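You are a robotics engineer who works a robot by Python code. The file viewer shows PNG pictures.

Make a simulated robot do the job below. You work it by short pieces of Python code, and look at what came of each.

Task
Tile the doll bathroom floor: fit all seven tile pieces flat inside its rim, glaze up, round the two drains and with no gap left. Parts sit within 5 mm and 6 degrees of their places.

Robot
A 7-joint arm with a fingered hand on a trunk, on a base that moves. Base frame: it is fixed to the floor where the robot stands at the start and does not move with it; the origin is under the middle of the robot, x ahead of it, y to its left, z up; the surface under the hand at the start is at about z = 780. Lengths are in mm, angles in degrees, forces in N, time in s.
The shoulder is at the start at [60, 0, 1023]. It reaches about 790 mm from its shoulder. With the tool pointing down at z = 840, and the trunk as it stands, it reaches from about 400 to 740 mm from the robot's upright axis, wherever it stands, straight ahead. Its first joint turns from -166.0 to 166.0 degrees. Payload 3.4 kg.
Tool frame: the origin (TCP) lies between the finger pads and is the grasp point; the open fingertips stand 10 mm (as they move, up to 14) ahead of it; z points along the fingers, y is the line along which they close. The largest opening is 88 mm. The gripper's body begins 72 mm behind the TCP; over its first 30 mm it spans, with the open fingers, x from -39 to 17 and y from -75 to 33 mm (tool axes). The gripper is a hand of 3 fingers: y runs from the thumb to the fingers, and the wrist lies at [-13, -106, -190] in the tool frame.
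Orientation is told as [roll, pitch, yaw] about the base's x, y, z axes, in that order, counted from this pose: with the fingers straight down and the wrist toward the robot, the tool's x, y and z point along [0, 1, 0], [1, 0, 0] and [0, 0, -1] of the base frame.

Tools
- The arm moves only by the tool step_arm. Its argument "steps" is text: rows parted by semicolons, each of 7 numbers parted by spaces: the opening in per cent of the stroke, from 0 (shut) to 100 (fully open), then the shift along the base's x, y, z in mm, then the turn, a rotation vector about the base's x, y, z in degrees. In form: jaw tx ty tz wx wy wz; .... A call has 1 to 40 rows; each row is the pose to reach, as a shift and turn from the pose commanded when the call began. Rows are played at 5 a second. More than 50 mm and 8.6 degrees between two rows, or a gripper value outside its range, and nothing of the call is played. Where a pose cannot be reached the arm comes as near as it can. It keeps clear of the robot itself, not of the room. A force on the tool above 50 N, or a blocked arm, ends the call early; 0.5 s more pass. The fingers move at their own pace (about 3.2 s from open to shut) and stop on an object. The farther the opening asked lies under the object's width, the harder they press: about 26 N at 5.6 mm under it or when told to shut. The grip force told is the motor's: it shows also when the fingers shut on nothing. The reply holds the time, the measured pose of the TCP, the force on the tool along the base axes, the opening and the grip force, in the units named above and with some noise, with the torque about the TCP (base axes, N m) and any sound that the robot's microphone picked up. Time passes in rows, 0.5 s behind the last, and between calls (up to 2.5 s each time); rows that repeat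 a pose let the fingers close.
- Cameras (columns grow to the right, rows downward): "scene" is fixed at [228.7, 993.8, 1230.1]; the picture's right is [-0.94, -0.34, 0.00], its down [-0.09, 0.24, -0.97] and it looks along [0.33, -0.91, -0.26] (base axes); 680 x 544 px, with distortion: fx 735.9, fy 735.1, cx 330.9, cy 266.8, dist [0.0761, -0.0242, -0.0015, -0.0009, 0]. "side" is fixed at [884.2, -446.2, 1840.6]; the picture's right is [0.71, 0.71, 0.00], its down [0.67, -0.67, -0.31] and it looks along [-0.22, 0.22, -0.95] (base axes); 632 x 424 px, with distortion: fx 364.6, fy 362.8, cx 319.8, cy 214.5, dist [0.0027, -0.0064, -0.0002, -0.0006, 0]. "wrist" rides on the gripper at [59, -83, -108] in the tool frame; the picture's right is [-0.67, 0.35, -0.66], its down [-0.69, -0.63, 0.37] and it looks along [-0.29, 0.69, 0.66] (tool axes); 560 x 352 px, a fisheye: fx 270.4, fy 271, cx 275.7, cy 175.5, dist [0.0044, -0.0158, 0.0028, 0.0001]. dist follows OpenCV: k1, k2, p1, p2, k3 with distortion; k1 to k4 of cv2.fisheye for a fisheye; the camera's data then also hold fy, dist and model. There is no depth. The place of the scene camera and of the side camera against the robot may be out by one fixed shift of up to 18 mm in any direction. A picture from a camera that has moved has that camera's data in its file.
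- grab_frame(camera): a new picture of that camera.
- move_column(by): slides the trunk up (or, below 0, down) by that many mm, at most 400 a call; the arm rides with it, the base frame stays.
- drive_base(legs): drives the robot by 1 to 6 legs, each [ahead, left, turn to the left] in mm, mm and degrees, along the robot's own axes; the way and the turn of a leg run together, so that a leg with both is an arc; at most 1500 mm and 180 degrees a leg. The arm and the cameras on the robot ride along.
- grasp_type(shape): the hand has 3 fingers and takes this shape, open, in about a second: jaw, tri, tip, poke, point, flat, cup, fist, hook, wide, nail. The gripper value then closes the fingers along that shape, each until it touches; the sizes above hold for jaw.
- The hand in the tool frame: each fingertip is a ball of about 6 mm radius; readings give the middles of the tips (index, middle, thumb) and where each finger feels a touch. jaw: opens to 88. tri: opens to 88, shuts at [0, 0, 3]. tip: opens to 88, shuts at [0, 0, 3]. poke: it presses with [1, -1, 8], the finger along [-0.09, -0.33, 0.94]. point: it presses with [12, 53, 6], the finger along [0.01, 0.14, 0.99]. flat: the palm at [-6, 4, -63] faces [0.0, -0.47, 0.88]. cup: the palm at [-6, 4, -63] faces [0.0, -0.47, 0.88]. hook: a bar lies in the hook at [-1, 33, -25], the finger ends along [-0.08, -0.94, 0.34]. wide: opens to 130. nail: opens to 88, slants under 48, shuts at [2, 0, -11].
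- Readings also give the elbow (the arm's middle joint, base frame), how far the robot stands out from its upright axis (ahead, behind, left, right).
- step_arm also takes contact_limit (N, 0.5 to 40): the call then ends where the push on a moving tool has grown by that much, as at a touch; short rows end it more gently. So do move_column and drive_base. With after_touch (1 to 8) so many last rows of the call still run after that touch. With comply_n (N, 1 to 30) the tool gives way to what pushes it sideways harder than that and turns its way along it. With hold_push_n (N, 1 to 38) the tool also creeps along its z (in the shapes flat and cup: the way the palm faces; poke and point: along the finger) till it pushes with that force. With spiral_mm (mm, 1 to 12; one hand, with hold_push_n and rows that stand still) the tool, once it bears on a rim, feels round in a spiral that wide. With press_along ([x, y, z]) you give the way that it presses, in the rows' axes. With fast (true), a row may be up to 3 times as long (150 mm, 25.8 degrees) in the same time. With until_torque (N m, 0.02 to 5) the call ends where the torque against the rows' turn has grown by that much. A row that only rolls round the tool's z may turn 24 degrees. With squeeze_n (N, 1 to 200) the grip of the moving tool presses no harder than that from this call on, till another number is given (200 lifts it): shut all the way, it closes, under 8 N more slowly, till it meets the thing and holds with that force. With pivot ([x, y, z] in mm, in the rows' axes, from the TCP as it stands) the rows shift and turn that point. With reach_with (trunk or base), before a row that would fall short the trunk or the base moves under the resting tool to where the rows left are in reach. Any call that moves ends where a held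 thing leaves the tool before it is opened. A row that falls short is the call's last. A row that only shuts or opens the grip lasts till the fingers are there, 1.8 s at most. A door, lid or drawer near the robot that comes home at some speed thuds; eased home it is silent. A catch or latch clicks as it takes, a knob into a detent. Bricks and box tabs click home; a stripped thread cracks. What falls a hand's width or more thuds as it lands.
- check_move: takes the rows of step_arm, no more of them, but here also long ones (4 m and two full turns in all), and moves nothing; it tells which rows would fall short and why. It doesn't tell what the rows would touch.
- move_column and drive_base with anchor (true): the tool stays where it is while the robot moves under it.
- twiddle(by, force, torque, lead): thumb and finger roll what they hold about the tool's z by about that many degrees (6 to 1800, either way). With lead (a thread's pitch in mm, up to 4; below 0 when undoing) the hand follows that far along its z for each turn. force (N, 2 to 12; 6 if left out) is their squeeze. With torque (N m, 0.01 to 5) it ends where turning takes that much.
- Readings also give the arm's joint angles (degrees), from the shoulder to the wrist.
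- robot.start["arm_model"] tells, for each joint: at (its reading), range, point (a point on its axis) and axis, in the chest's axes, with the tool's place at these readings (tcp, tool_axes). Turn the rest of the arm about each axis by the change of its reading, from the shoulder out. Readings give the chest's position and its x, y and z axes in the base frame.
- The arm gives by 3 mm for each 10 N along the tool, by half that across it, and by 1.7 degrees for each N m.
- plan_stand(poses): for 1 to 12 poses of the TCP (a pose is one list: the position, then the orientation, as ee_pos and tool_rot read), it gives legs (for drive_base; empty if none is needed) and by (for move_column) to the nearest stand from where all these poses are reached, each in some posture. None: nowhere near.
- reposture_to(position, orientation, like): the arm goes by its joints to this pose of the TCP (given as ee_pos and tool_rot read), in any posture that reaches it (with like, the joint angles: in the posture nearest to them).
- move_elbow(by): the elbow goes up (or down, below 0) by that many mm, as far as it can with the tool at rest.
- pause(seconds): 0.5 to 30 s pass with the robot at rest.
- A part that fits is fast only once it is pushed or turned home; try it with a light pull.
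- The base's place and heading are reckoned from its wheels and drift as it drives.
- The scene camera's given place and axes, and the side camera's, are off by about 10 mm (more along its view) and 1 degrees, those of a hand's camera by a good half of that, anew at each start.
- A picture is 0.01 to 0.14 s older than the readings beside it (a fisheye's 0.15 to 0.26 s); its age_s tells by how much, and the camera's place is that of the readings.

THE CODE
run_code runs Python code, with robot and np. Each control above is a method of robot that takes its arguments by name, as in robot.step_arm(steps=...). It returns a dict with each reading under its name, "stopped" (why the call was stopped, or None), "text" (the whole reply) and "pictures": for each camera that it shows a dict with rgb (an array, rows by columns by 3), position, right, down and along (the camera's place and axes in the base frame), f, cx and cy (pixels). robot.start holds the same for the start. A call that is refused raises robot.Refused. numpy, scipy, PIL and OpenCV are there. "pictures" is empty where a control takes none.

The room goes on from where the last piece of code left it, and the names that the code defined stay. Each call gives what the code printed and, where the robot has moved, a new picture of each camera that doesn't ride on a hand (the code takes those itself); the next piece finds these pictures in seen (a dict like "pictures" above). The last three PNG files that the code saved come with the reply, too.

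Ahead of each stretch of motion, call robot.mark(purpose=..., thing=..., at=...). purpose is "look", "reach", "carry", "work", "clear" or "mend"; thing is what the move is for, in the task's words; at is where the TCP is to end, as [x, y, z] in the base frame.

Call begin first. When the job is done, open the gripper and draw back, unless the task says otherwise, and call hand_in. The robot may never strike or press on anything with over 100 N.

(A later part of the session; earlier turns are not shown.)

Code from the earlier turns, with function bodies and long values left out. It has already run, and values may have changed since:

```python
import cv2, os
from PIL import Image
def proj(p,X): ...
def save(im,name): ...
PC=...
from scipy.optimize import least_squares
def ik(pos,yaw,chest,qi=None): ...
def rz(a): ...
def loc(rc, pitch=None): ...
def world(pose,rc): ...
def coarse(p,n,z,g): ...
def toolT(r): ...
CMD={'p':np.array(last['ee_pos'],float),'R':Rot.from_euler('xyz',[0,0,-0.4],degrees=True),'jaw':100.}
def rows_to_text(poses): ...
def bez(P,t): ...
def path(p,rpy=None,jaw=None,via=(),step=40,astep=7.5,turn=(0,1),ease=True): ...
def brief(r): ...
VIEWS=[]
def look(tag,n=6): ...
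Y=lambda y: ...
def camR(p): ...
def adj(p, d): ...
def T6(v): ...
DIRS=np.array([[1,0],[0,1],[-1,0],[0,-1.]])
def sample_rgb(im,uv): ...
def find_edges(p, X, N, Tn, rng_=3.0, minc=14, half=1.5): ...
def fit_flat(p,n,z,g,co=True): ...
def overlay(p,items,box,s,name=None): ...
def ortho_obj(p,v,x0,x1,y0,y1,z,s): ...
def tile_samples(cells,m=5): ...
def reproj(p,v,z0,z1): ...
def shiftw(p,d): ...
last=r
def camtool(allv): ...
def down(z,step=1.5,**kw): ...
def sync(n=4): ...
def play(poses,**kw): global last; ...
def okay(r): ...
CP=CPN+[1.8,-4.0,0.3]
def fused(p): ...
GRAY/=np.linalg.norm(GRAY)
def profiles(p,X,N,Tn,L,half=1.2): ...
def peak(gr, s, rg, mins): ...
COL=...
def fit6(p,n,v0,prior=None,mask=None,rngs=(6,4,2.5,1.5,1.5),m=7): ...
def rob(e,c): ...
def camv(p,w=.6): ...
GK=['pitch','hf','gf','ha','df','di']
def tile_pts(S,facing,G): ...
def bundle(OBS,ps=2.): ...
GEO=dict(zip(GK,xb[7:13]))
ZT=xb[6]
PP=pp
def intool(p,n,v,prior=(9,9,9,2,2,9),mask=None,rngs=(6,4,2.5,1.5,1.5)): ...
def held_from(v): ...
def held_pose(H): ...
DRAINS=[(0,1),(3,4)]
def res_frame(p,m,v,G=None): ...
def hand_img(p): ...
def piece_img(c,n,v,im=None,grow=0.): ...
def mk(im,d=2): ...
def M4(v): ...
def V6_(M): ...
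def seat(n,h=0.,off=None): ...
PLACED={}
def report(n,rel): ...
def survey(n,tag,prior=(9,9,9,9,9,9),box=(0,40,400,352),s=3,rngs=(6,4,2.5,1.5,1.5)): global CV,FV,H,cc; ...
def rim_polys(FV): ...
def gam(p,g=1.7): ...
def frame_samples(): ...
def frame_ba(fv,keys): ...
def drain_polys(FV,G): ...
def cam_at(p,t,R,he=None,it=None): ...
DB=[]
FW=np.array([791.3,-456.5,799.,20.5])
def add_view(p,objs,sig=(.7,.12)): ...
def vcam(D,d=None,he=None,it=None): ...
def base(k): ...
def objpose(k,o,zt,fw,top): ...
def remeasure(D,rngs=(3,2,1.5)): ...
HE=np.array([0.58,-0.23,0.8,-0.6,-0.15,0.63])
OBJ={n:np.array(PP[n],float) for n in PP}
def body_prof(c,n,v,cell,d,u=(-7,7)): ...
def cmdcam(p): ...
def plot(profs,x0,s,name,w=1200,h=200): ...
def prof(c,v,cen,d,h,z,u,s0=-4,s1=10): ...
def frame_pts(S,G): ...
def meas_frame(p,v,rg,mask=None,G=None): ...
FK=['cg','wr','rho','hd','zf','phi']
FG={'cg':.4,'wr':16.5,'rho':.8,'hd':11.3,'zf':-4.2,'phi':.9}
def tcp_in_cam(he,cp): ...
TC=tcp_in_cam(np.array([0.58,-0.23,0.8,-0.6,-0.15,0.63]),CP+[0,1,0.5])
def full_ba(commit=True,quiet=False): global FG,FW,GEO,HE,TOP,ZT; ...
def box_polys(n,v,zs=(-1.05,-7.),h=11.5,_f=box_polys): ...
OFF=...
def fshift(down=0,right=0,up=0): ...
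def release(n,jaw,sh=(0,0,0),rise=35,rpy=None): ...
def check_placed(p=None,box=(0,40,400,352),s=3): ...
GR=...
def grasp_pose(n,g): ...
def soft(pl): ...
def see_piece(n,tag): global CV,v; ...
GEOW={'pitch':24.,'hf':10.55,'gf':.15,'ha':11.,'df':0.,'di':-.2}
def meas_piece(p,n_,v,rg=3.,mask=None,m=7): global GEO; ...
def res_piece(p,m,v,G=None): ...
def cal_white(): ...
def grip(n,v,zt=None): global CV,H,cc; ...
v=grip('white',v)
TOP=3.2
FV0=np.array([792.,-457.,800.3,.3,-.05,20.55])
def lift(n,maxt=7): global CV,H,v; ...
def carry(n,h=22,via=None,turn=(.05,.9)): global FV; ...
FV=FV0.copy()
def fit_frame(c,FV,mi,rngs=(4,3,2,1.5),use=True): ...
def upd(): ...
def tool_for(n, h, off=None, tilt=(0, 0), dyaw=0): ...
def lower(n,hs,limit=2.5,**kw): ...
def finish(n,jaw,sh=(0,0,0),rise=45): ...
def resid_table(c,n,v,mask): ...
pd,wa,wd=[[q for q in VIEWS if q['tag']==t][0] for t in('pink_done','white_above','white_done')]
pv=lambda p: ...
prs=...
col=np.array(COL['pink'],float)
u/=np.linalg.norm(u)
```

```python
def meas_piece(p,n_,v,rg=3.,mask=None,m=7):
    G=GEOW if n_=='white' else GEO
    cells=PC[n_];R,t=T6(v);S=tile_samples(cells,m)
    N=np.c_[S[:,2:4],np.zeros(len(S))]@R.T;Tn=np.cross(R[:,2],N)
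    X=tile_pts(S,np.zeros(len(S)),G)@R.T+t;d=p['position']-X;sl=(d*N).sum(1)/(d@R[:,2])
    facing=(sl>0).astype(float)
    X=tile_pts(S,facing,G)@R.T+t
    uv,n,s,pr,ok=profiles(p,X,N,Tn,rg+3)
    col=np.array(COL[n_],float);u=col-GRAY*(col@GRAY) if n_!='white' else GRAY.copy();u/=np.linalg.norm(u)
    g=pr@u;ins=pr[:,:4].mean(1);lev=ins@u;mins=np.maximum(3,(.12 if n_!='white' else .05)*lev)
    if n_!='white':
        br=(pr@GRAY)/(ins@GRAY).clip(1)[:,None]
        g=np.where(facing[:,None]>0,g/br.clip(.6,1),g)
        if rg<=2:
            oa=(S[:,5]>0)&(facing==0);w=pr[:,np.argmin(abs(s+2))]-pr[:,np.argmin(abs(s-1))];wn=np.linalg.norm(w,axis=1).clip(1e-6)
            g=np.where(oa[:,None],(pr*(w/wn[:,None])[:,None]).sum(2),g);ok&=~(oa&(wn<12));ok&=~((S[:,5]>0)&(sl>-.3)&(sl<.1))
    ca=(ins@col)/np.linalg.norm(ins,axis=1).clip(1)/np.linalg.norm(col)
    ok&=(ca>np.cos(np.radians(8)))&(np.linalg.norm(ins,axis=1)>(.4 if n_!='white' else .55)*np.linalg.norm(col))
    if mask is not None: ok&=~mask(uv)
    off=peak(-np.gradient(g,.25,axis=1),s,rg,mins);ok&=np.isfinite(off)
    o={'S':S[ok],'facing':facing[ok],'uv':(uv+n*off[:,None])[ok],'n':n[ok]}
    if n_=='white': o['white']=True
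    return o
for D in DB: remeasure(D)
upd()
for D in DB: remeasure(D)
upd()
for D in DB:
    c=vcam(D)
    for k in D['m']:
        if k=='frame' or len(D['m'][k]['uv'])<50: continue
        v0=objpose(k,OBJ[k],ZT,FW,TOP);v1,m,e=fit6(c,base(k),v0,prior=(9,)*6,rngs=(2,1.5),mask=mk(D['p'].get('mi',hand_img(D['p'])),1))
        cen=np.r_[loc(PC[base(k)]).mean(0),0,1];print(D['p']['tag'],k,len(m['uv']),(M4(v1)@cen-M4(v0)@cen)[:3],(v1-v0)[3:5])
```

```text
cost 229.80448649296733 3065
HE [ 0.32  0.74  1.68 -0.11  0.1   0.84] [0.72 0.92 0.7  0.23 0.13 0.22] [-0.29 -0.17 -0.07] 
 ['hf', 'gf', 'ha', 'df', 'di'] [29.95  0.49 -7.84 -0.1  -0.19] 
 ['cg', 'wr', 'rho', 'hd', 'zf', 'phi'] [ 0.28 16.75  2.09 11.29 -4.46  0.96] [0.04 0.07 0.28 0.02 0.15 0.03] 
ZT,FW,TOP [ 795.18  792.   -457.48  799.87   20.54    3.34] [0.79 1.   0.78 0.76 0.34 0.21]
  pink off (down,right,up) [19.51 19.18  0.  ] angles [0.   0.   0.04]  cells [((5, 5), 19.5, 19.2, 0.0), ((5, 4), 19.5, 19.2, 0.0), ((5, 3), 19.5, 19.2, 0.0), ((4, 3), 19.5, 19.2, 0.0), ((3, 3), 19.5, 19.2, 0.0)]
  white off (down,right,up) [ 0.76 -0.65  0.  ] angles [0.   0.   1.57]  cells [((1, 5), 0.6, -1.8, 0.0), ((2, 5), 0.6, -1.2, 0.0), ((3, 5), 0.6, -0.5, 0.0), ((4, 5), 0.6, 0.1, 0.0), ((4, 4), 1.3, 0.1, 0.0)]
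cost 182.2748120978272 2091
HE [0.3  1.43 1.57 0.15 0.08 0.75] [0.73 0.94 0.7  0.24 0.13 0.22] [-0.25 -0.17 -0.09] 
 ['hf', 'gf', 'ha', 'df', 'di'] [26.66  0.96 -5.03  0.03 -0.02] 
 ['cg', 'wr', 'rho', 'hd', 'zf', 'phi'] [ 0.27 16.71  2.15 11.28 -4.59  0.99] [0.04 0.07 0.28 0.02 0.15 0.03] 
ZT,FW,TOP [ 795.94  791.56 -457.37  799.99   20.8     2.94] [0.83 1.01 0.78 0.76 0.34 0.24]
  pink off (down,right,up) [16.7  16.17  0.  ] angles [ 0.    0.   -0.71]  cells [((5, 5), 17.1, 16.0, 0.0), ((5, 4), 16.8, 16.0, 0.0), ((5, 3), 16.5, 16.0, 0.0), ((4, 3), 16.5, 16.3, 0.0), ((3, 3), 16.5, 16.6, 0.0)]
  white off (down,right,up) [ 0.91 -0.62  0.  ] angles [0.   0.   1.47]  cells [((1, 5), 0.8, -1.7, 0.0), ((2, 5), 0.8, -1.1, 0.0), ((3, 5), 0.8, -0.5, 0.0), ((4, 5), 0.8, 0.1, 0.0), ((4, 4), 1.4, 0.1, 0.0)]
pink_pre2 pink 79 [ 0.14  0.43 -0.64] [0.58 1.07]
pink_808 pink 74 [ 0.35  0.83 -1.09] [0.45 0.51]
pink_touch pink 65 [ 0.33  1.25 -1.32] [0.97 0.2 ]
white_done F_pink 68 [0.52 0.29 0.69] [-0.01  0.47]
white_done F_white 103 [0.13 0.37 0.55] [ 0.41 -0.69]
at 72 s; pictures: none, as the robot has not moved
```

```python
def full_ba(commit=True,quiet=False):
    global HE,GEO,FG,ZT,FW,TOP
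    ks=[k for k in OBJ if any(k in D['m'] for D in DB)];gk=GK[1:]
    x0=np.r_[HE,[GEO[k] for k in gk],[FG[k] for k in FK],ZT,FW,TOP,np.concatenate([OBJ[k] for k in ks]),np.concatenate([D['d'] for D in DB])];a=23;b=a+3*len(ks)
    def vres(x,i,show=False):
        D=DB[i];d=x[b+6*i:b+6*i+6];c=vcam(D,d,x[:6]);G=dict(zip(gk,x[6:11]));G['pitch']=24.;F=dict(zip(FK,x[11:17]))
        out=[d/np.repeat(D['sig'],3)];txt=[]
        for k,m in D['m'].items():
            if k=='frame': e=res_frame(c,m,np.r_[x[18:21],0,0,x[21]],F)
            else: j=a+3*ks.index(k);e=res_piece(c,m,objpose(k,x[j:j+3],x[17],x[18:22],x[22]),G)
            txt.append('%s %.2f'%(k,np.median(abs(e))));out.append(rob(e,.35)/.45)
        if show: print(D['p']['tag'],d,', '.join(txt))
        return np.concatenate(out)
    pri=lambda x:np.r_[(tcp_in_cam(x[:6],CP)-TC)/.7,x[3:6]/.6,(x[22]-x[15]-7.3)/.3,(x[16]-.9)/.3,(x[13]-.8)/.5,(x[6:11]-[11.15,.5,10.95,-.15,-.2])/[.03,.05,.05,.1,.1]]
    f=lambda x:np.concatenate([pri(x)]+[vres(x,i) for i in range(len(DB))])
    def jac(x):
        parts=[pri(x)]+[vres(x,i) for i in range(len(DB))];o=np.cumsum([0]+[len(q) for q in parts]);J=np.zeros((o[-1],len(x)))
        for j in range(len(x)):
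            y=x.copy();y[j]+=1e-4;J[:o[1],j]=(pri(y)-parts[0])/1e-4
            for i in range(len(DB)):
                if j>=b and (j-b)//6!=i: continue
                if a<=j<b and ks[(j-a)//3] not in DB[i]['m']: continue
                J[o[i+1]:o[i+2],j]=(vres(y,i)-parts[i+1])/1e-4
        return J
    r=least_squares(f,x0,jac,max_nfev=25);x=r.x;sd=np.sqrt(np.diag(np.linalg.inv(r.jac.T@r.jac)))
    if not quiet:
        for i in range(len(DB)): vres(x,i,True)
    print('cost',r.cost,len(r.fun));print('HE',x[:6],sd[:6],tcp_in_cam(x[:6],CP)-TC,'\n',gk,x[6:11],'\n',FK,x[11:17],sd[11:17],'\nZT,FW,TOP',x[17:23],sd[17:23])
    if commit:
        HE=x[:6].copy();GEO=dict(zip(gk,x[6:11]));GEO['pitch']=24.;FG=dict(zip(FK,x[11:17]));ZT=x[17];FW=x[18:22].copy();TOP=x[22]
        for j,k in enumerate(ks): OBJ[k]=x[a+3*j:a+3+3*j].copy()
        for i,D in enumerate(DB): D['d']=x[b+6*i:b+6*i+6].copy()
GEO={'pitch':24.,'hf':11.15,'gf':.5,'ha':10.95,'df':-.15,'di':-.2};HE=np.array([0.64,0.64,1.67,-0.2,0.01,0.78]);ZT=794.04;FW=np.array([791.84,-457.19,799.81,20.59]);TOP=3.
OBJ={n:np.array(PP[n],float) for n in PP};OBJ['F_pink']=wd['flat']['pink'][[0,1,5]];OBJ['F_white']=wd['flat']['white'][[0,1,5]]
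for D in DB: D['d'][:]=0;remeasure(D,(4,3,2,1.5))
upd()
for D in DB: remeasure(D)
upd()
def bias():
  for D in DB:
    c=vcam(D)
    for k in D['m']:
        if k=='frame' or len(D['m'][k]['uv'])<50: continue
        v0=objpose(k,OBJ[k],ZT,FW,TOP);v1,m,e=fit6(c,base(k),v0,prior=(9,)*6,rngs=(2,1.5),mask=mk(D['p'].get('mi',hand_img(D['p'])),1))
        cen=np.r_[loc(PC[base(k)]).mean(0),0,1];print(D['p']['tag'],k,len(m['uv']),(M4(v1)@cen-M4(v0)@cen)[:3],(v1-v0)[3:5])
bias();print(OBJ)
```

```text
cost 239.8977301190258 3077
HE [ 0.3   0.87  1.51 -0.08  0.05  0.78] [0.61 0.55 0.6  0.13 0.08 0.12] [-0.15 -0.21  0.08] 
 ['hf', 'gf', 'ha', 'df', 'di'] [11.15  0.51 10.95 -0.11 -0.19] 
 ['cg', 'wr', 'rho', 'hd', 'zf', 'phi'] [ 0.29 16.74  2.08 11.3  -4.47  0.97] [0.04 0.06 0.28 0.02 0.15 0.03] 
ZT,FW,TOP [ 794.57  791.88 -457.21  799.85   20.61    3.12] [0.76 0.59 0.58 0.76 0.19 0.19]
  pink off (down,right,up) [0.77 0.7  0.  ] angles [ 0.    0.   -0.05]  cells [((5, 5), 0.8, 0.7, 0.0), ((5, 4), 0.8, 0.7, 0.0), ((5, 3), 0.8, 0.7, 0.0), ((4, 3), 0.8, 0.7, 0.0), ((3, 3), 0.8, 0.7, 0.0)]
  white off (down,right,up) [ 0.81 -0.49  0.  ] angles [0.   0.   1.59]  cells [((1, 5), 0.7, -1.7, 0.0), ((2, 5), 0.7, -1.0, 0.0), ((3, 5), 0.7, -0.4, 0.0), ((4, 5), 0.7, 0.3, 0.0), ((4, 4), 1.3, 0.3, 0.0)]
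cost 237.5666820859224 3063
HE [ 0.34  0.92  1.5  -0.09  0.04  0.78] [0.61 0.55 0.6  0.13 0.08 0.12] [-0.17 -0.27  0.09] 
 ['hf', 'gf', 'ha', 'df', 'di'] [11.15  0.51 10.95 -0.1  -0.19] 
 ['cg', 'wr', 'rho', 'hd', 'zf', 'phi'] [ 0.28 16.76  2.1  11.3  -4.47  0.96] [0.04 0.07 0.28 0.02 0.15 0.03] 
ZT,FW,TOP [ 794.56  791.81 -457.19  799.85   20.61    3.12] [0.76 0.59 0.58 0.76 0.19 0.19]
  pink off (down,right,up) [0.77 0.7  0.  ] angles [ 0.    0.   -0.04]  cells [((5, 5), 0.8, 0.7, 0.0), ((5, 4), 0.8, 0.7, 0.0), ((5, 3), 0.8, 0.7, 0.0), ((4, 3), 0.8, 0.7, 0.0), ((3, 3), 0.8, 0.7, 0.0)]
  white off (down,right,up) [ 0.81 -0.49  0.  ] angles [0.   0.   1.59]  cells [((1, 5), 0.7, -1.7, 0.0), ((2, 5), 0.7, -1.0, 0.0), ((3, 5), 0.7, -0.4, 0.0), ((4, 5), 0.7, 0.3, 0.0), ((4, 4), 1.3, 0.3, 0.0)]
pink_pre2 blue 91 [-0.12  0.07 -0.26] [0.01 0.3 ]
pink_pre2 pink 130 [ 0.01 -0.04  0.06] [0.37 0.45]
pink_808 blue 103 [-0.66  0.23 -0.9 ] [0.65 0.42]
pink_808 pink 125 [ 0.12  0.45 -0.74] [0.54 0.06]
pink_touch blue 129 [-0.47  0.15 -0.44] [ 0.52 -0.18]
pink_touch pink 116 [ 0.03  0.32 -0.45] [ 0.21 -0.33]
pink_lift2 blue 105 [-0.46  0.19 -0.65] [0.76 0.33]
pink_pre3 yellow 55 [-0.19  0.02 -0.5 ] [0.4  0.17]
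pink_pre3 pink2 72 [-0.01 -0.13  0.13] [0.19 0.3 ]
carry_mid green 108 [ 0.03  0.22 -0.17] [0.55 0.28]
carry_mid teal 140 [-0.14 -0.54  0.82] [-0.3  -0.08]
pink_done F_pink 89 [0.07 0.39 0.5 ] [-0.54 -0.04]
white_above F_pink 73 [-0.53 -0.47 -0.69] [ 0.03 -0.63]
white_h10 F_pink 86 [-0.45 -0.51 -0.63] [-0.06 -0.52]
white_done F_pink 117 [-0.09 -0.06 -0.15] [-0.06 -0.05]
white_done F_white 103 [0.14 0.38 0.56] [ 0.56 -0.62]
{'teal': array([801.44,  26.81,  25.08]), 'purple': array([759.49, -51.14,  23.23]), 'white': array([865.13, -83.13,  22.27]), 'blue': array([611.95, 179.49,  32.22]), 'yellow': array([663.74,  87.02,  23.16]), 'pink': array([733.09, 229.86,  23.14]), 'green': array([782.08, 120.45,  23.33]), 'pink2': array([729.22, 234.5 ,  23.84]), 'F_pink': array([-120.79, -120.69,  179.96]), 'F_white': array([-25.36, -94.32,   1.59])}
at 72 s; pictures: none, as the robot has not moved
```

```python
OBJ['purple']=np.array([727.2,-66.1,22.9]);DB[5]['objs'].remove('purple');DB[5]['m'].pop('purple',None)
GR['purple']=((5/24,2),-90,23)
def reach(n,jaw,via=None,z=822,turn=(0,.85)):
    xy,yaw=grasp_pose(n,OBJ[n]);a=CMD['p']
    pl=soft(path([*xy,z],[0,0,yaw],jaw=jaw,via=[[a[0],a[1]+30,885]]+(via or [])+[[xy[0],xy[1]-10,890]],turn=turn))
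    q=robot.check_move(steps=rows_to_text(pl+[(jaw,[*xy,790],pl[-1][2])]))['text'];print(xy,yaw,len(pl),q)
    if 'every row' not in q: return False
    robot.mark(purpose='reach',thing=n+' tile piece',at=[*xy,796])
    r=play(pl);see_piece(n,n+'_pre');return okay(r)
reach('purple',45)
c=cmdcam(CV);print(sample_rgb(c['rgb'],proj(c,np.c_[world(v[[0,1,5]],PC['purple']),np.full(5,v[2])])[None]))
```

```text
[ 740.88 -111.34] -67.1 17 every row is in reach
fingertips at the last pose, as now bent (base frame): [[754.0, -130.0, 787.0], [741.0, -137.0, 787.0], [732.0, -90.0, 788.0]]
t 75.5 pos [741.1, -110.2, 822.9] rot [-0.3, -0.2, -67.1] F [0.0, 0.6, -0.6] w 38.6 gf 0.1 
  tips [[5.5, 25.1, 2.5], [-10.3, 25.2, 3.7], [0.6, -25.9, 2.3]] q [-90.3, 82.6, -68.7, 113.2, 54.8, 45.9, 65.9] trunk [-584.0, 6.0] stop None
  > joints allow a turn about the tool's z of: [130.0, -360.0]
purple pose [727.55 -66.4  794.29  -0.01  -0.09  23.15] err 0.11 73 
 tips in piece frame [[0.0, -71.7, 25.2], [-15.8, -71.7, 24.0], [-4.7, -20.7, 25.4]]
[[[ 93.41  72.98 109.95]
  [ 78.65  62.85  86.91]
  [ 33.76  43.6   40.23]
  [129.14 108.8  145.85]
  [103.95  82.45 124.17]]]
at 76 s; pictures: scene, side, a.png
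```

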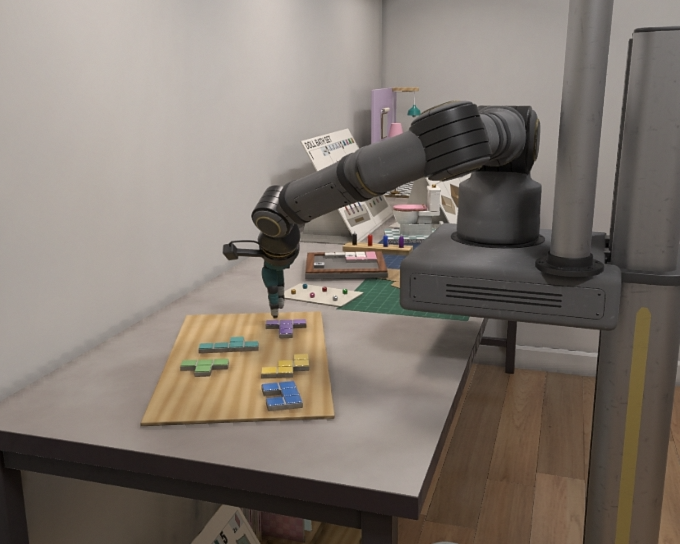

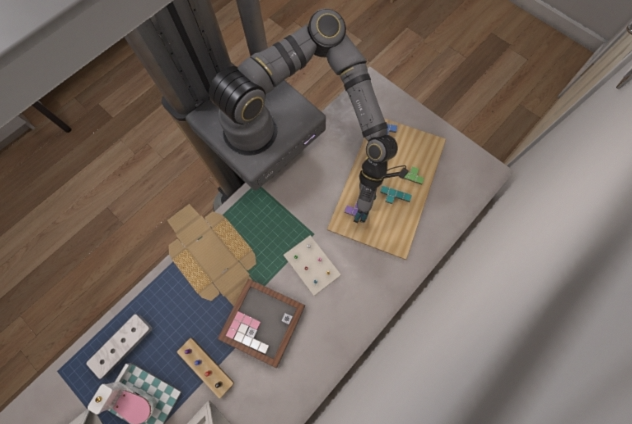

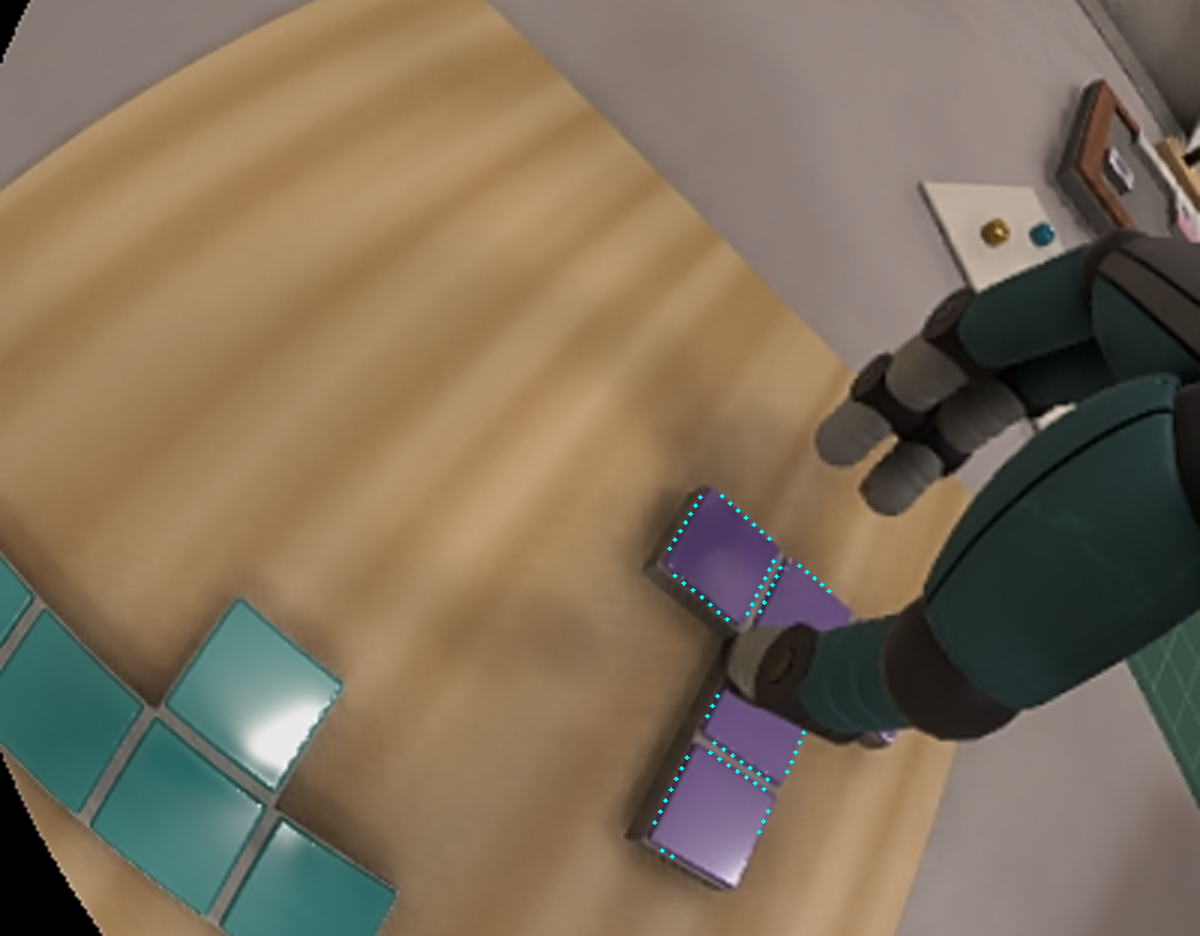

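```python
COL['purple']=[100,74,120]
v=grip('purple',v)
if last['text'].count('touch: [[') and '-,' not in last['text'].split('touch:')[1].split('\n')[0] and ' -]' not in last['text'].split('touch:')[1].split('\n')[0]:
    FV=FV0.copy();robot.mark(purpose='carry',thing='purple tile piece',at=list(tool_for('purple',4)[0]))
    print(lift('purple'))
```

```text
t 78.4 pos [741.5, -111.8, 796.4] rot [-0.3, -0.2, -67.1] F [0.0, 0.4, 0.4] w 38.6 gf 0.0 
  tips [[5.5, 25.1, 2.5], [-10.3, 25.2, 3.7], [0.6, -25.9, 2.3]] q [-88.4, 85.0, -65.2, 111.0, 56.3, 43.5, 67.2] trunk [-584.0, 6.0] stop None
  > joints allow a turn about the tool's z of: [130.0, -360.0]
t 80.5 pos [741.3, -111.8, 796.0] rot [-0.3, -0.2, -67.1] F [0.3, -0.5, 0.2] w 21.6 gf 14.1 
  tips [[3.9, 15.9, 3.1], [-9.9, 15.5, 2.1], [0.0, -13.8, 2.8]] q [-88.4, 85.0, -65.2, 111.1, 56.4, 43.5, 67.2] trunk [-584.0, 6.0] stop None
  > mean force: [0.08, -0.07, 0.22]
  > touch: [[4.3, 12.8, 2.5], [-9.5, 12.5, 2.3], [0.1, -10.8, 1.9]]
  > joints allow a turn about the tool's z of: [130.0, -360.0]
purple pose [727.3  -66.22 795.02   0.43  -1.25  22.7 ] err 0.09 83 
 tips in piece frame [[-0.5, -63.2, -2.3], [-14.3, -62.9, -1.0], [-4.6, -33.5, -2.2]]
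t 81.8 pos [741.8, -110.6, 814.5] rot [-0.3, -0.2, -67.1] F [-0.8, -0.1, -0.5] w 21.5 gf 13.9 
  tips [[3.9, 15.9, 3.1], [-9.9, 15.5, 2.1], [0.0, -13.8, 2.8]] q [-89.3, 83.0, -67.2, 112.5, 54.9, 44.6, 66.5] trunk [-584.0, 6.0] stop None
  > touch: [[4.0, 12.7, 3.0], [-9.9, 11.9, 2.3], [0.4, -11.0, 2.4]]
  > joints allow a turn about the tool's z of: [130.0, -360.0]
purple pose [727.02 -66.23 812.81   0.41  -1.13  22.88] err 0.08 82 
 tips in piece frame [[-0.4, -63.3, -2.2], [-14.2, -62.9, -0.9], [-4.5, -33.6, -2.0]]
True
at 82 s; pictures: scene, side, a.png, c.png
```

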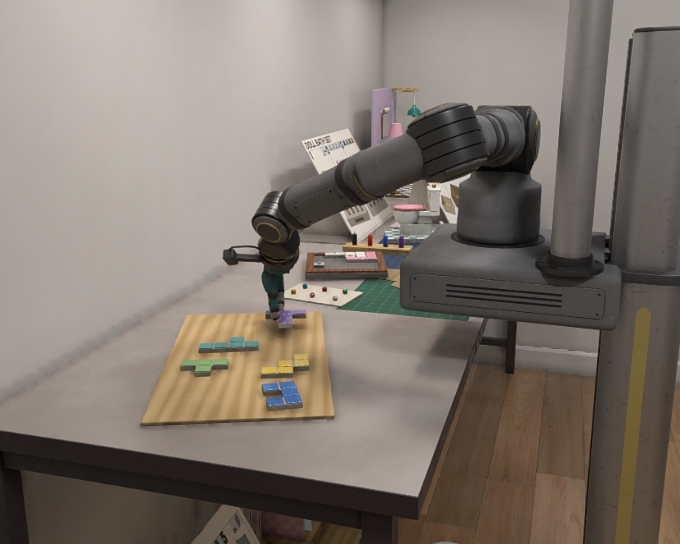

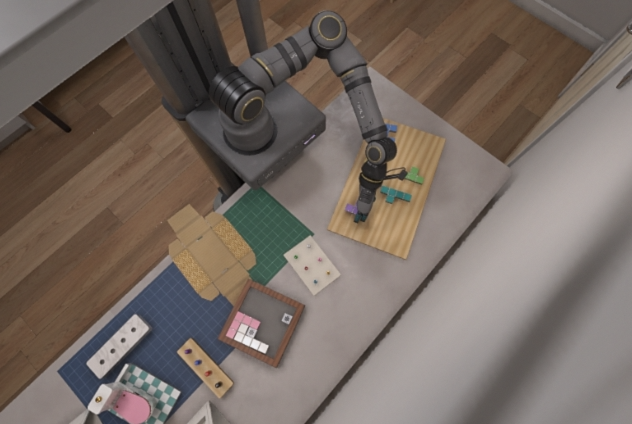

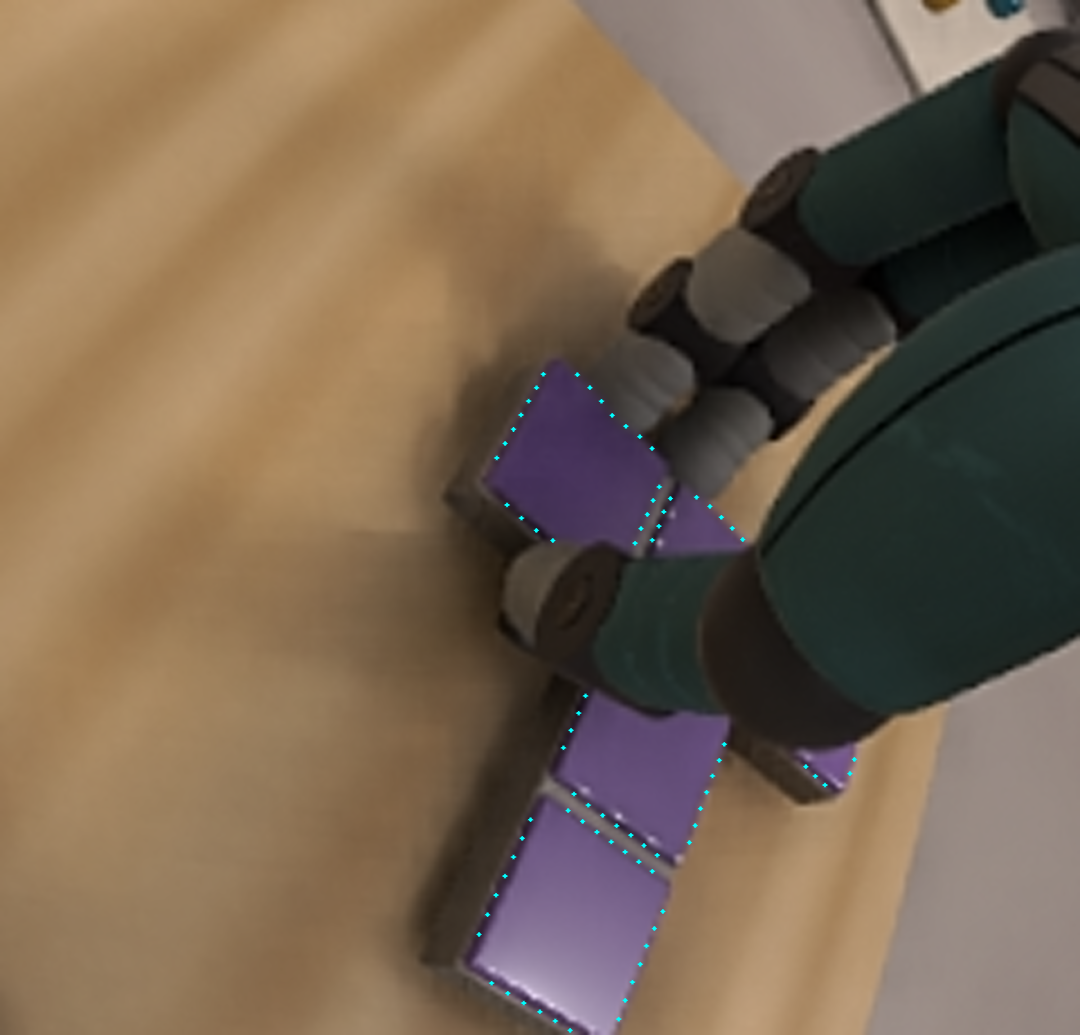

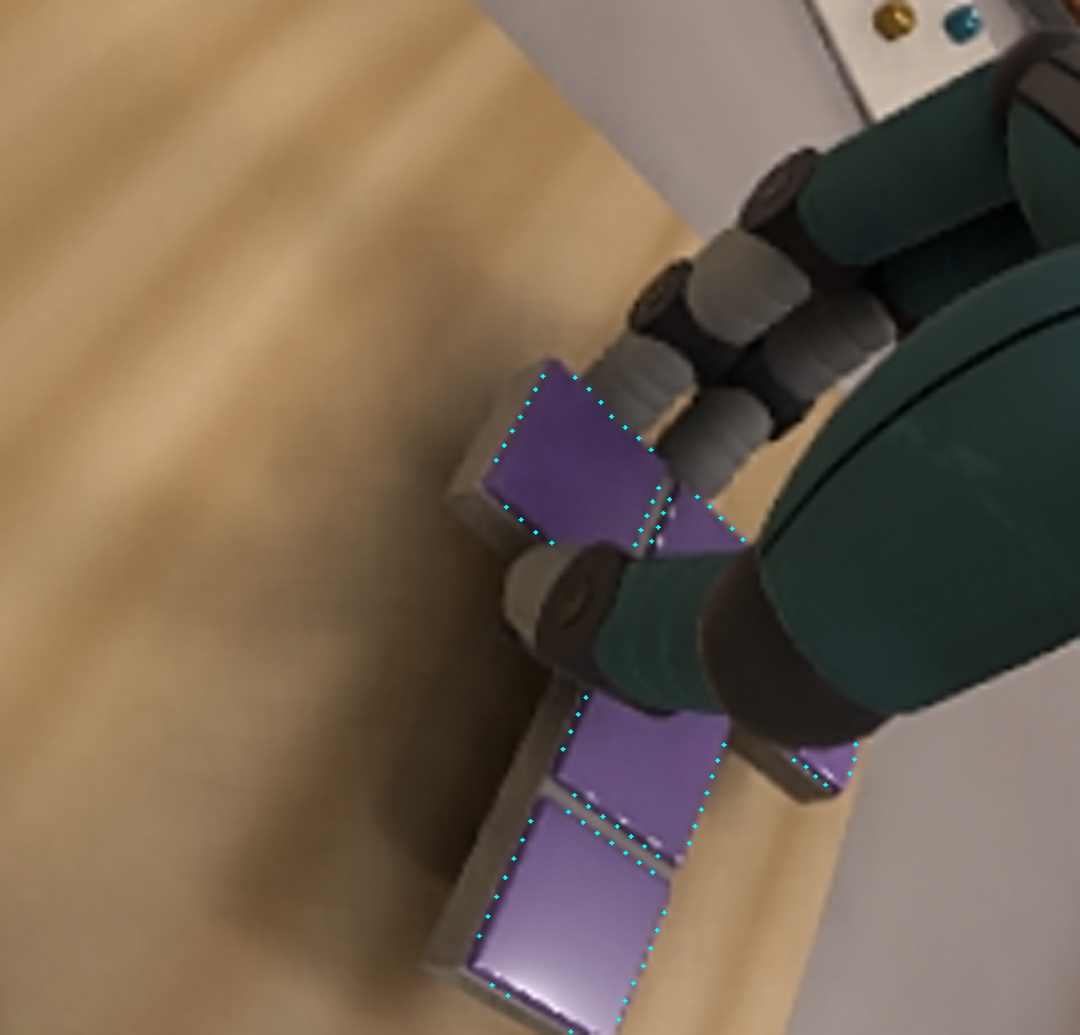

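```python
CMD['jaw']=14;OFF['purple']=(0,-3.2)
if carry('purple',via=[[840,-330,900]]): check_placed()
```

```text
18 [ 817.12 -525.85  825.95] [-0.83 -0.46 20.81] every row is in reach
fingertips at the last pose, as now bent (base frame): [[831.0, -517.0, 801.0], [836.0, -530.0, 802.0], [804.0, -531.0, 802.0]]
t 86.5 pos [817.7, -525.8, 825.9] rot [-1.0, -0.4, 20.7] F [0.8, 0.8, 0.0] w 20.6 gf 14.4 
  tips [[4.3, 14.2, 3.0], [-10.1, 16.4, 3.3], [-0.4, -13.9, 1.9]] q [77.4, 79.9, 56.2, 67.4, -28.7, 39.1, -64.1] trunk [-584.0, 6.0] stop None
  > touch: [[5.3, 11.4, 2.5], [-10.0, 12.1, 2.3], [-0.5, -10.8, 1.5]]
  > joints allow a turn about the tool's z of: [160.0, -30.0]
held [ 771.39 -539.68  824.6    -0.15    0.31  111.99] 0.1 83
frame [ 791.18 -457.68  801.27    0.84   -0.36   20.45] 0.09 154
  purple off (down,right,up) [-1.6  -3.35 21.87] angles [-1.14  0.23  1.54]  cells [((0, 3), -0.9, -3.7, 21.3), ((0, 4), -1.6, -3.7, 21.8), ((0, 5), -2.2, -3.8, 22.3), ((2, 4), -1.6, -2.5, 22.0), ((1, 4), -1.6, -3.1, 21.9)]
pink not seen
white not seen
at 86 s; pictures: scene, side, a.png, b.png
```

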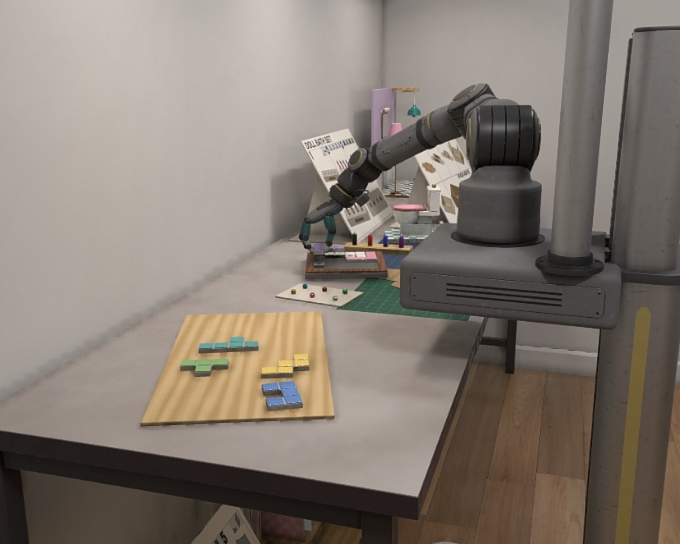

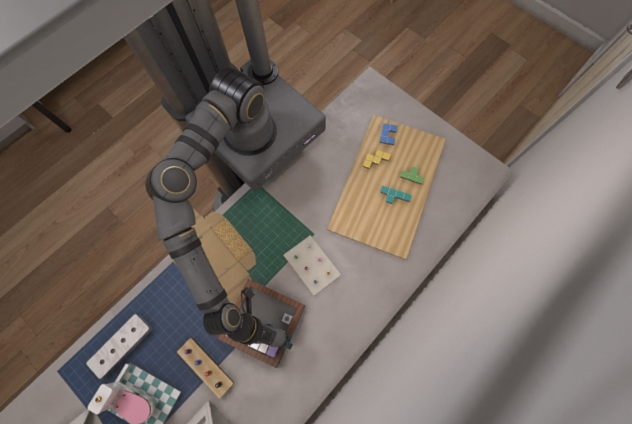

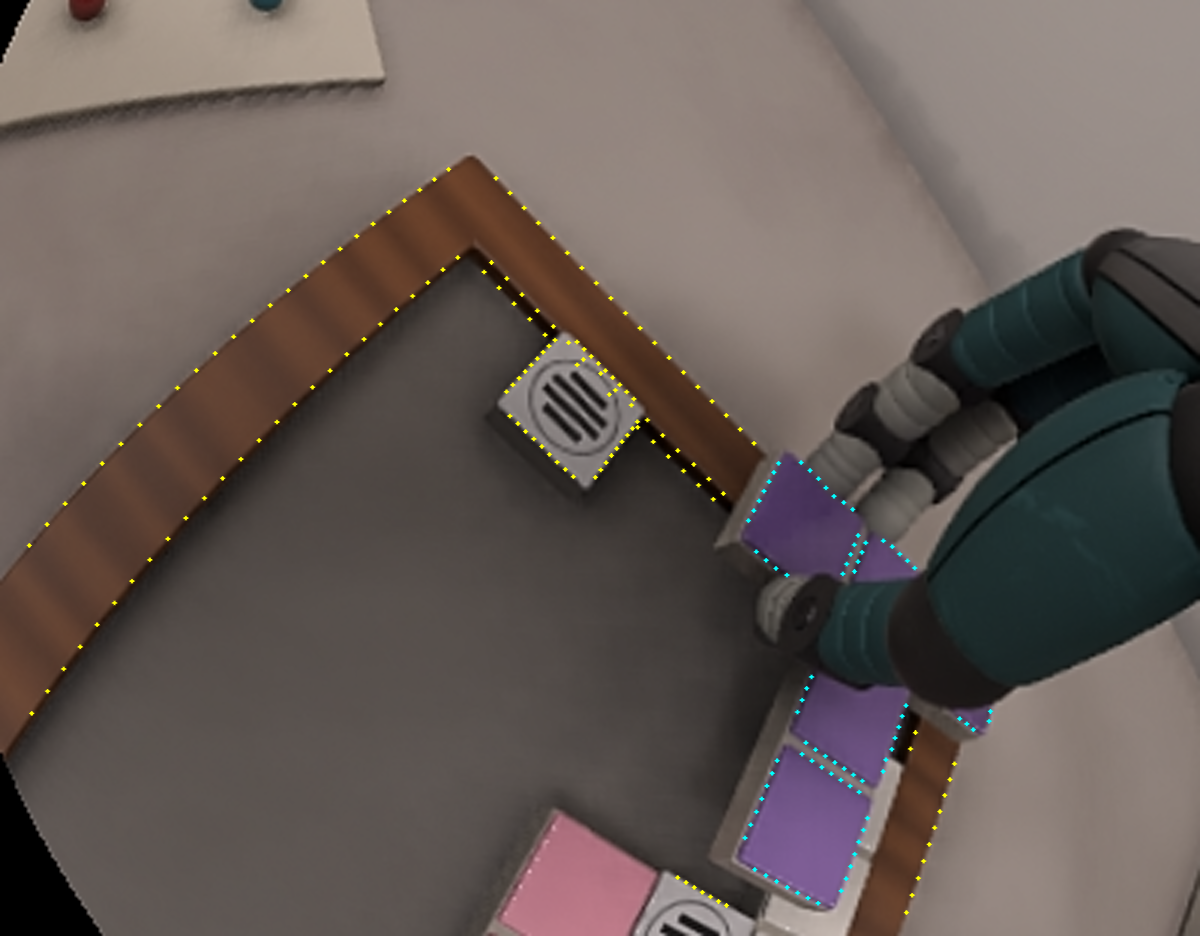

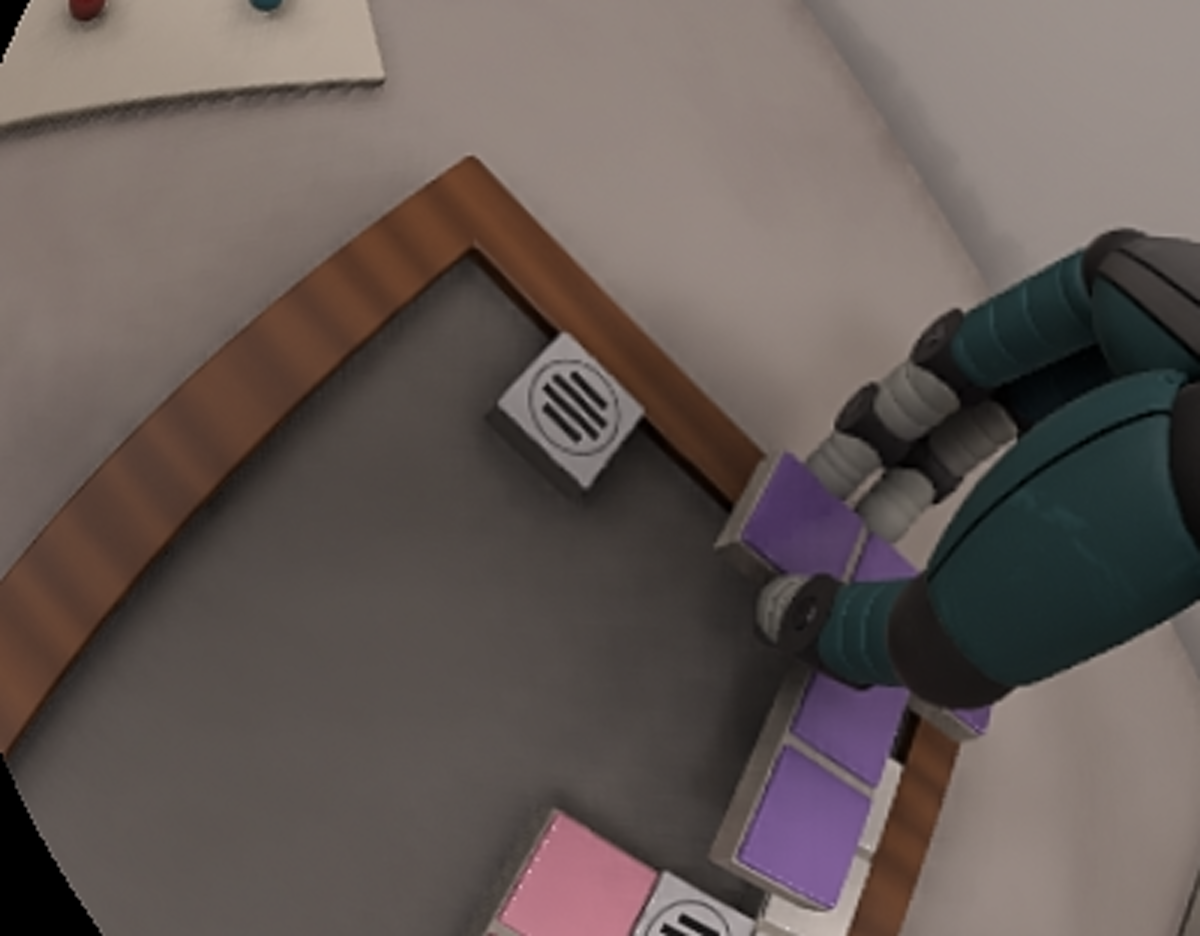

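```python
_mf2=meas_frame
def meas_frame(p,v,rg,mask=None,G=None):
    m=_mf2(p,v,rg,mask,G);R,t=T6(v);im=np.zeros((352,560),np.uint8)
    for r_,c_ in DRAINS:
        X=np.array([[-24*r_+a*11.5,-24*c_+b*11.5,z] for a,b in((1,1),(1,-1),(-1,-1),(-1,1)) for z in(2.5,-4.5)])@R.T+t
        cv2.fillConvexPoly(im,cv2.convexHull(proj(p,X).round().astype(np.int32)),1)
    ok=(m['S'][:,0]==2)|~mk(im,2)(m['uv']);return {k:a[ok] for k,a in m.items()}
add_view(CV,['frame','F_pink','F_white']);remeasure(DB[-1]);upd()
survey('purple','purple_above2')
r=lower('purple',[18,14.5,12,10.8,10.2,10,10],tilt=(1,-1))
survey('purple','purple_h10')
```

```text
cost 259.00796954755987 3226
HE [ 0.35  0.68  1.65 -0.13  0.04  0.72] [0.56 0.44 0.53 0.13 0.07 0.11] [-0.22 -0.14 -0.04] 
 ['hf', 'gf', 'ha', 'df', 'di'] [11.15  0.51 10.95 -0.1  -0.19] 
 ['cg', 'wr', 'rho', 'hd', 'zf', 'phi'] [ 0.27 16.79  2.14 11.3  -4.44  0.96] [0.04 0.06 0.27 0.02 0.15 0.03] 
ZT,FW,TOP [ 794.45  791.88 -457.39  799.87   20.59    3.17] [0.76 0.43 0.41 0.75 0.18 0.18]
  pink off (down,right,up) [0.75 0.73 0.  ] angles [ 0.    0.   -0.03]  cells [((5, 5), 0.8, 0.7, 0.0), ((5, 4), 0.8, 0.7, 0.0), ((5, 3), 0.7, 0.7, 0.0), ((4, 3), 0.7, 0.7, 0.0), ((3, 3), 0.7, 0.7, 0.0)]
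  white off (down,right,up) [ 0.78 -0.48  0.  ] angles [0.   0.   1.61]  cells [((1, 5), 0.7, -1.7, 0.0), ((2, 5), 0.7, -1.0, 0.0), ((3, 5), 0.6, -0.3, 0.0), ((4, 5), 0.6, 0.3, 0.0), ((4, 4), 1.3, 0.3, 0.0)]
held [ 771.55 -539.6   824.65   -0.1     0.35  112.  ] 0.09 83
frame [ 791.33 -457.63  801.18    0.78   -0.35   20.45] 0.09 145
  purple off (down,right,up) [-1.6  -3.36 21.84] angles [-1.12  0.27  1.54]  cells [((0, 3), -0.9, -3.7, 21.3), ((0, 4), -1.6, -3.8, 21.8), ((0, 5), -2.2, -3.8, 22.2), ((2, 4), -1.6, -2.5, 22.0), ((1, 4), -1.6, -3.1, 21.9)]
t 88.0 pos [817.8, -527.7, 814.3] rot [1.2, -1.5, 19.0] F [0.3, 0.3, -0.8] w 20.6 gf 13.9 
  tips [[4.3, 14.2, 3.0], [-10.1, 16.4, 3.3], [-0.4, -13.9, 1.9]] q [77.3, 82.5, 56.4, 65.1, -27.5, 39.8, -64.7] trunk [-584.0, 6.0] stop None
  > touch: [[5.1, 11.8, 2.7], [-9.7, 11.7, 2.6], [0.1, -10.9, 1.6]]
  > joints allow a turn about the tool's z of: [150.0, -30.0]
held [ 770.34 -539.2   812.31   -1.49   -1.78  110.54] 0.1 83
frame [ 791.9  -458.52  800.42    0.71   -0.28   20.54] 0.1 144
  purple off (down,right,up) [ 0.44 -4.16 10.06] angles [ 1.07 -1.21 -0.02]  cells [((0, 3), 0.4, -4.1, 10.8), ((0, 4), 0.4, -4.1, 10.4), ((0, 5), 0.4, -4.2, 9.9), ((2, 4), 0.4, -4.2, 9.4), ((1, 4), 0.4, -4.2, 9.9)]
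at 88 s; pictures: scene, side, a.png
```

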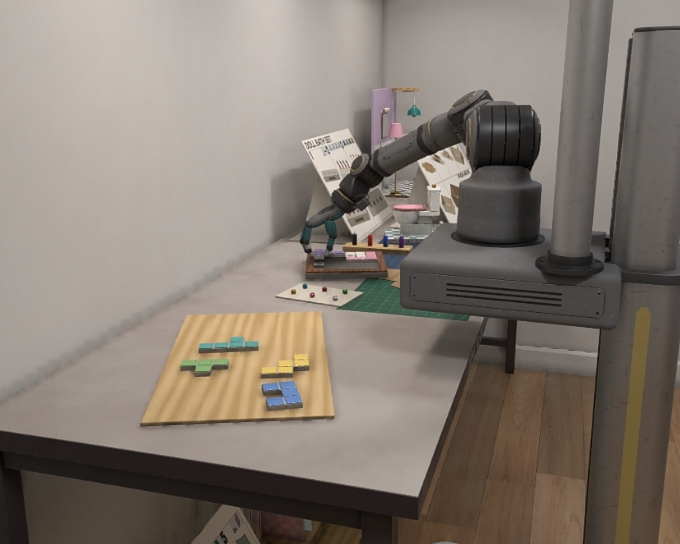

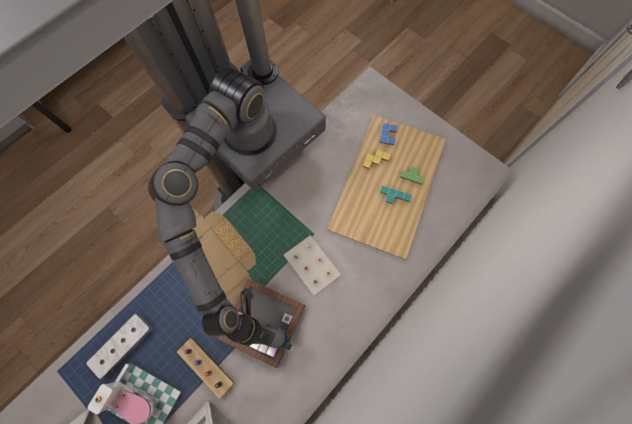

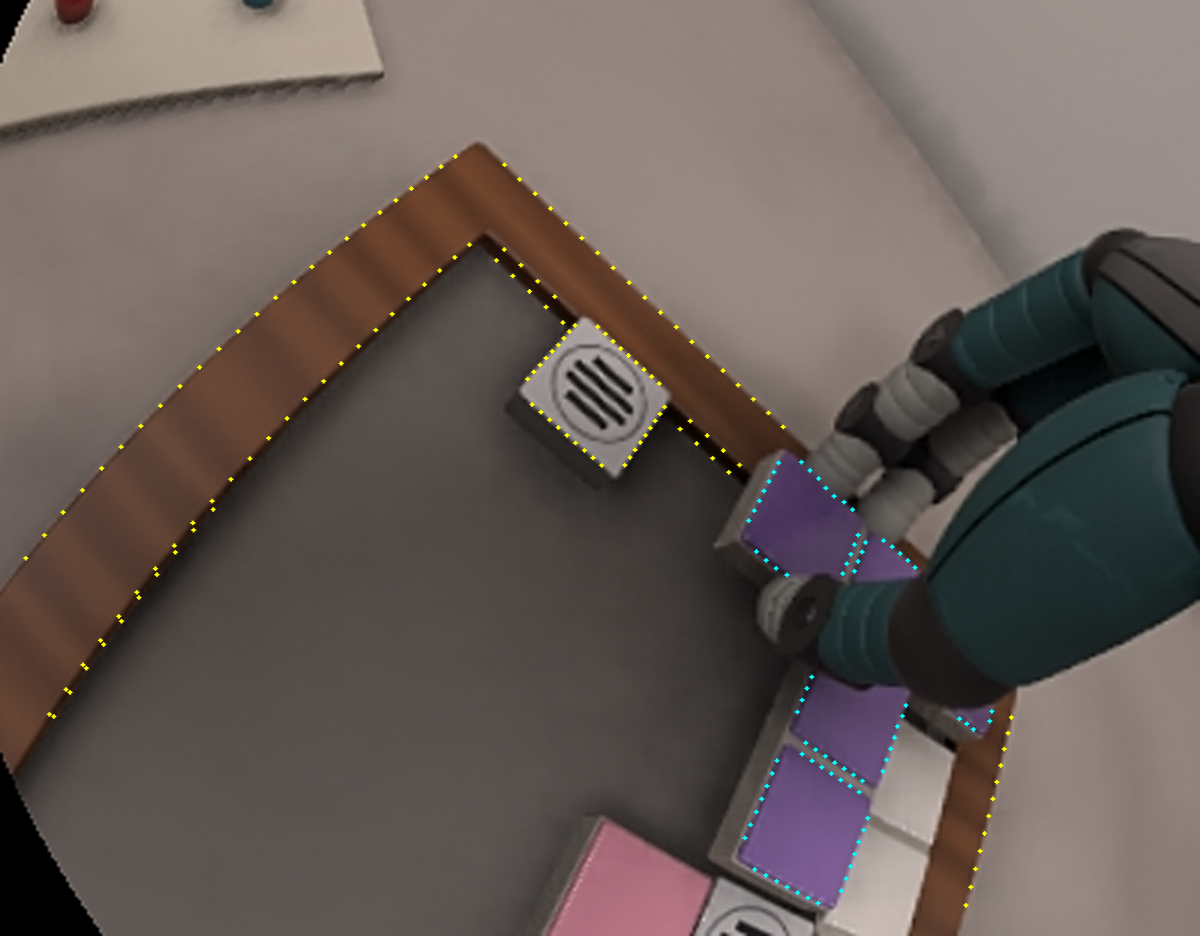

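```python
r=lower('purple',[9.3,8.6,7.9,7.2,6.6,6,5.5,5,4.6,4.2,4.2],off=(.25,-3.6),tilt=(2.5,-1))
survey('purple','purple_in')
```

```text
t 90.7 pos [815.4, -526.9, 807.3] rot [2.8, -1.6, 19.0] F [-0.7, 0.0, -0.6] w 20.6 gf 14.2 
  tips [[4.3, 14.2, 3.0], [-10.0, 16.4, 2.0], [-0.4, -13.9, 1.9]] q [76.5, 84.2, 56.6, 62.1, -26.8, 41.9, -65.4] trunk [-584.0, 6.0] stop None
  > touch: [[4.7, 11.9, 3.0], [-9.3, 13.6, 4.8], [0.2, -10.2, 1.5]]
  > joints allow a turn about the tool's z of: [150.0, -20.0]
held [ 770.66 -539.76  806.18   -1.17   -3.08  110.49] 0.11 83
frame [ 792.36 -459.04  799.71    0.4     0.29   20.6 ] 0.1 154
  purple off (down,right,up) [ 0.8  -4.06  3.27] angles [ 2.67 -1.46 -0.16]  cells [((0, 3), 0.8, -4.0, 4.8), ((0, 4), 0.8, -4.0, 3.6), ((0, 5), 0.8, -4.0, 2.5), ((2, 4), 0.8, -4.2, 2.4), ((1, 4), 0.8, -4.1, 3.0)]
at 91 s; pictures: scene, side, a.png
```

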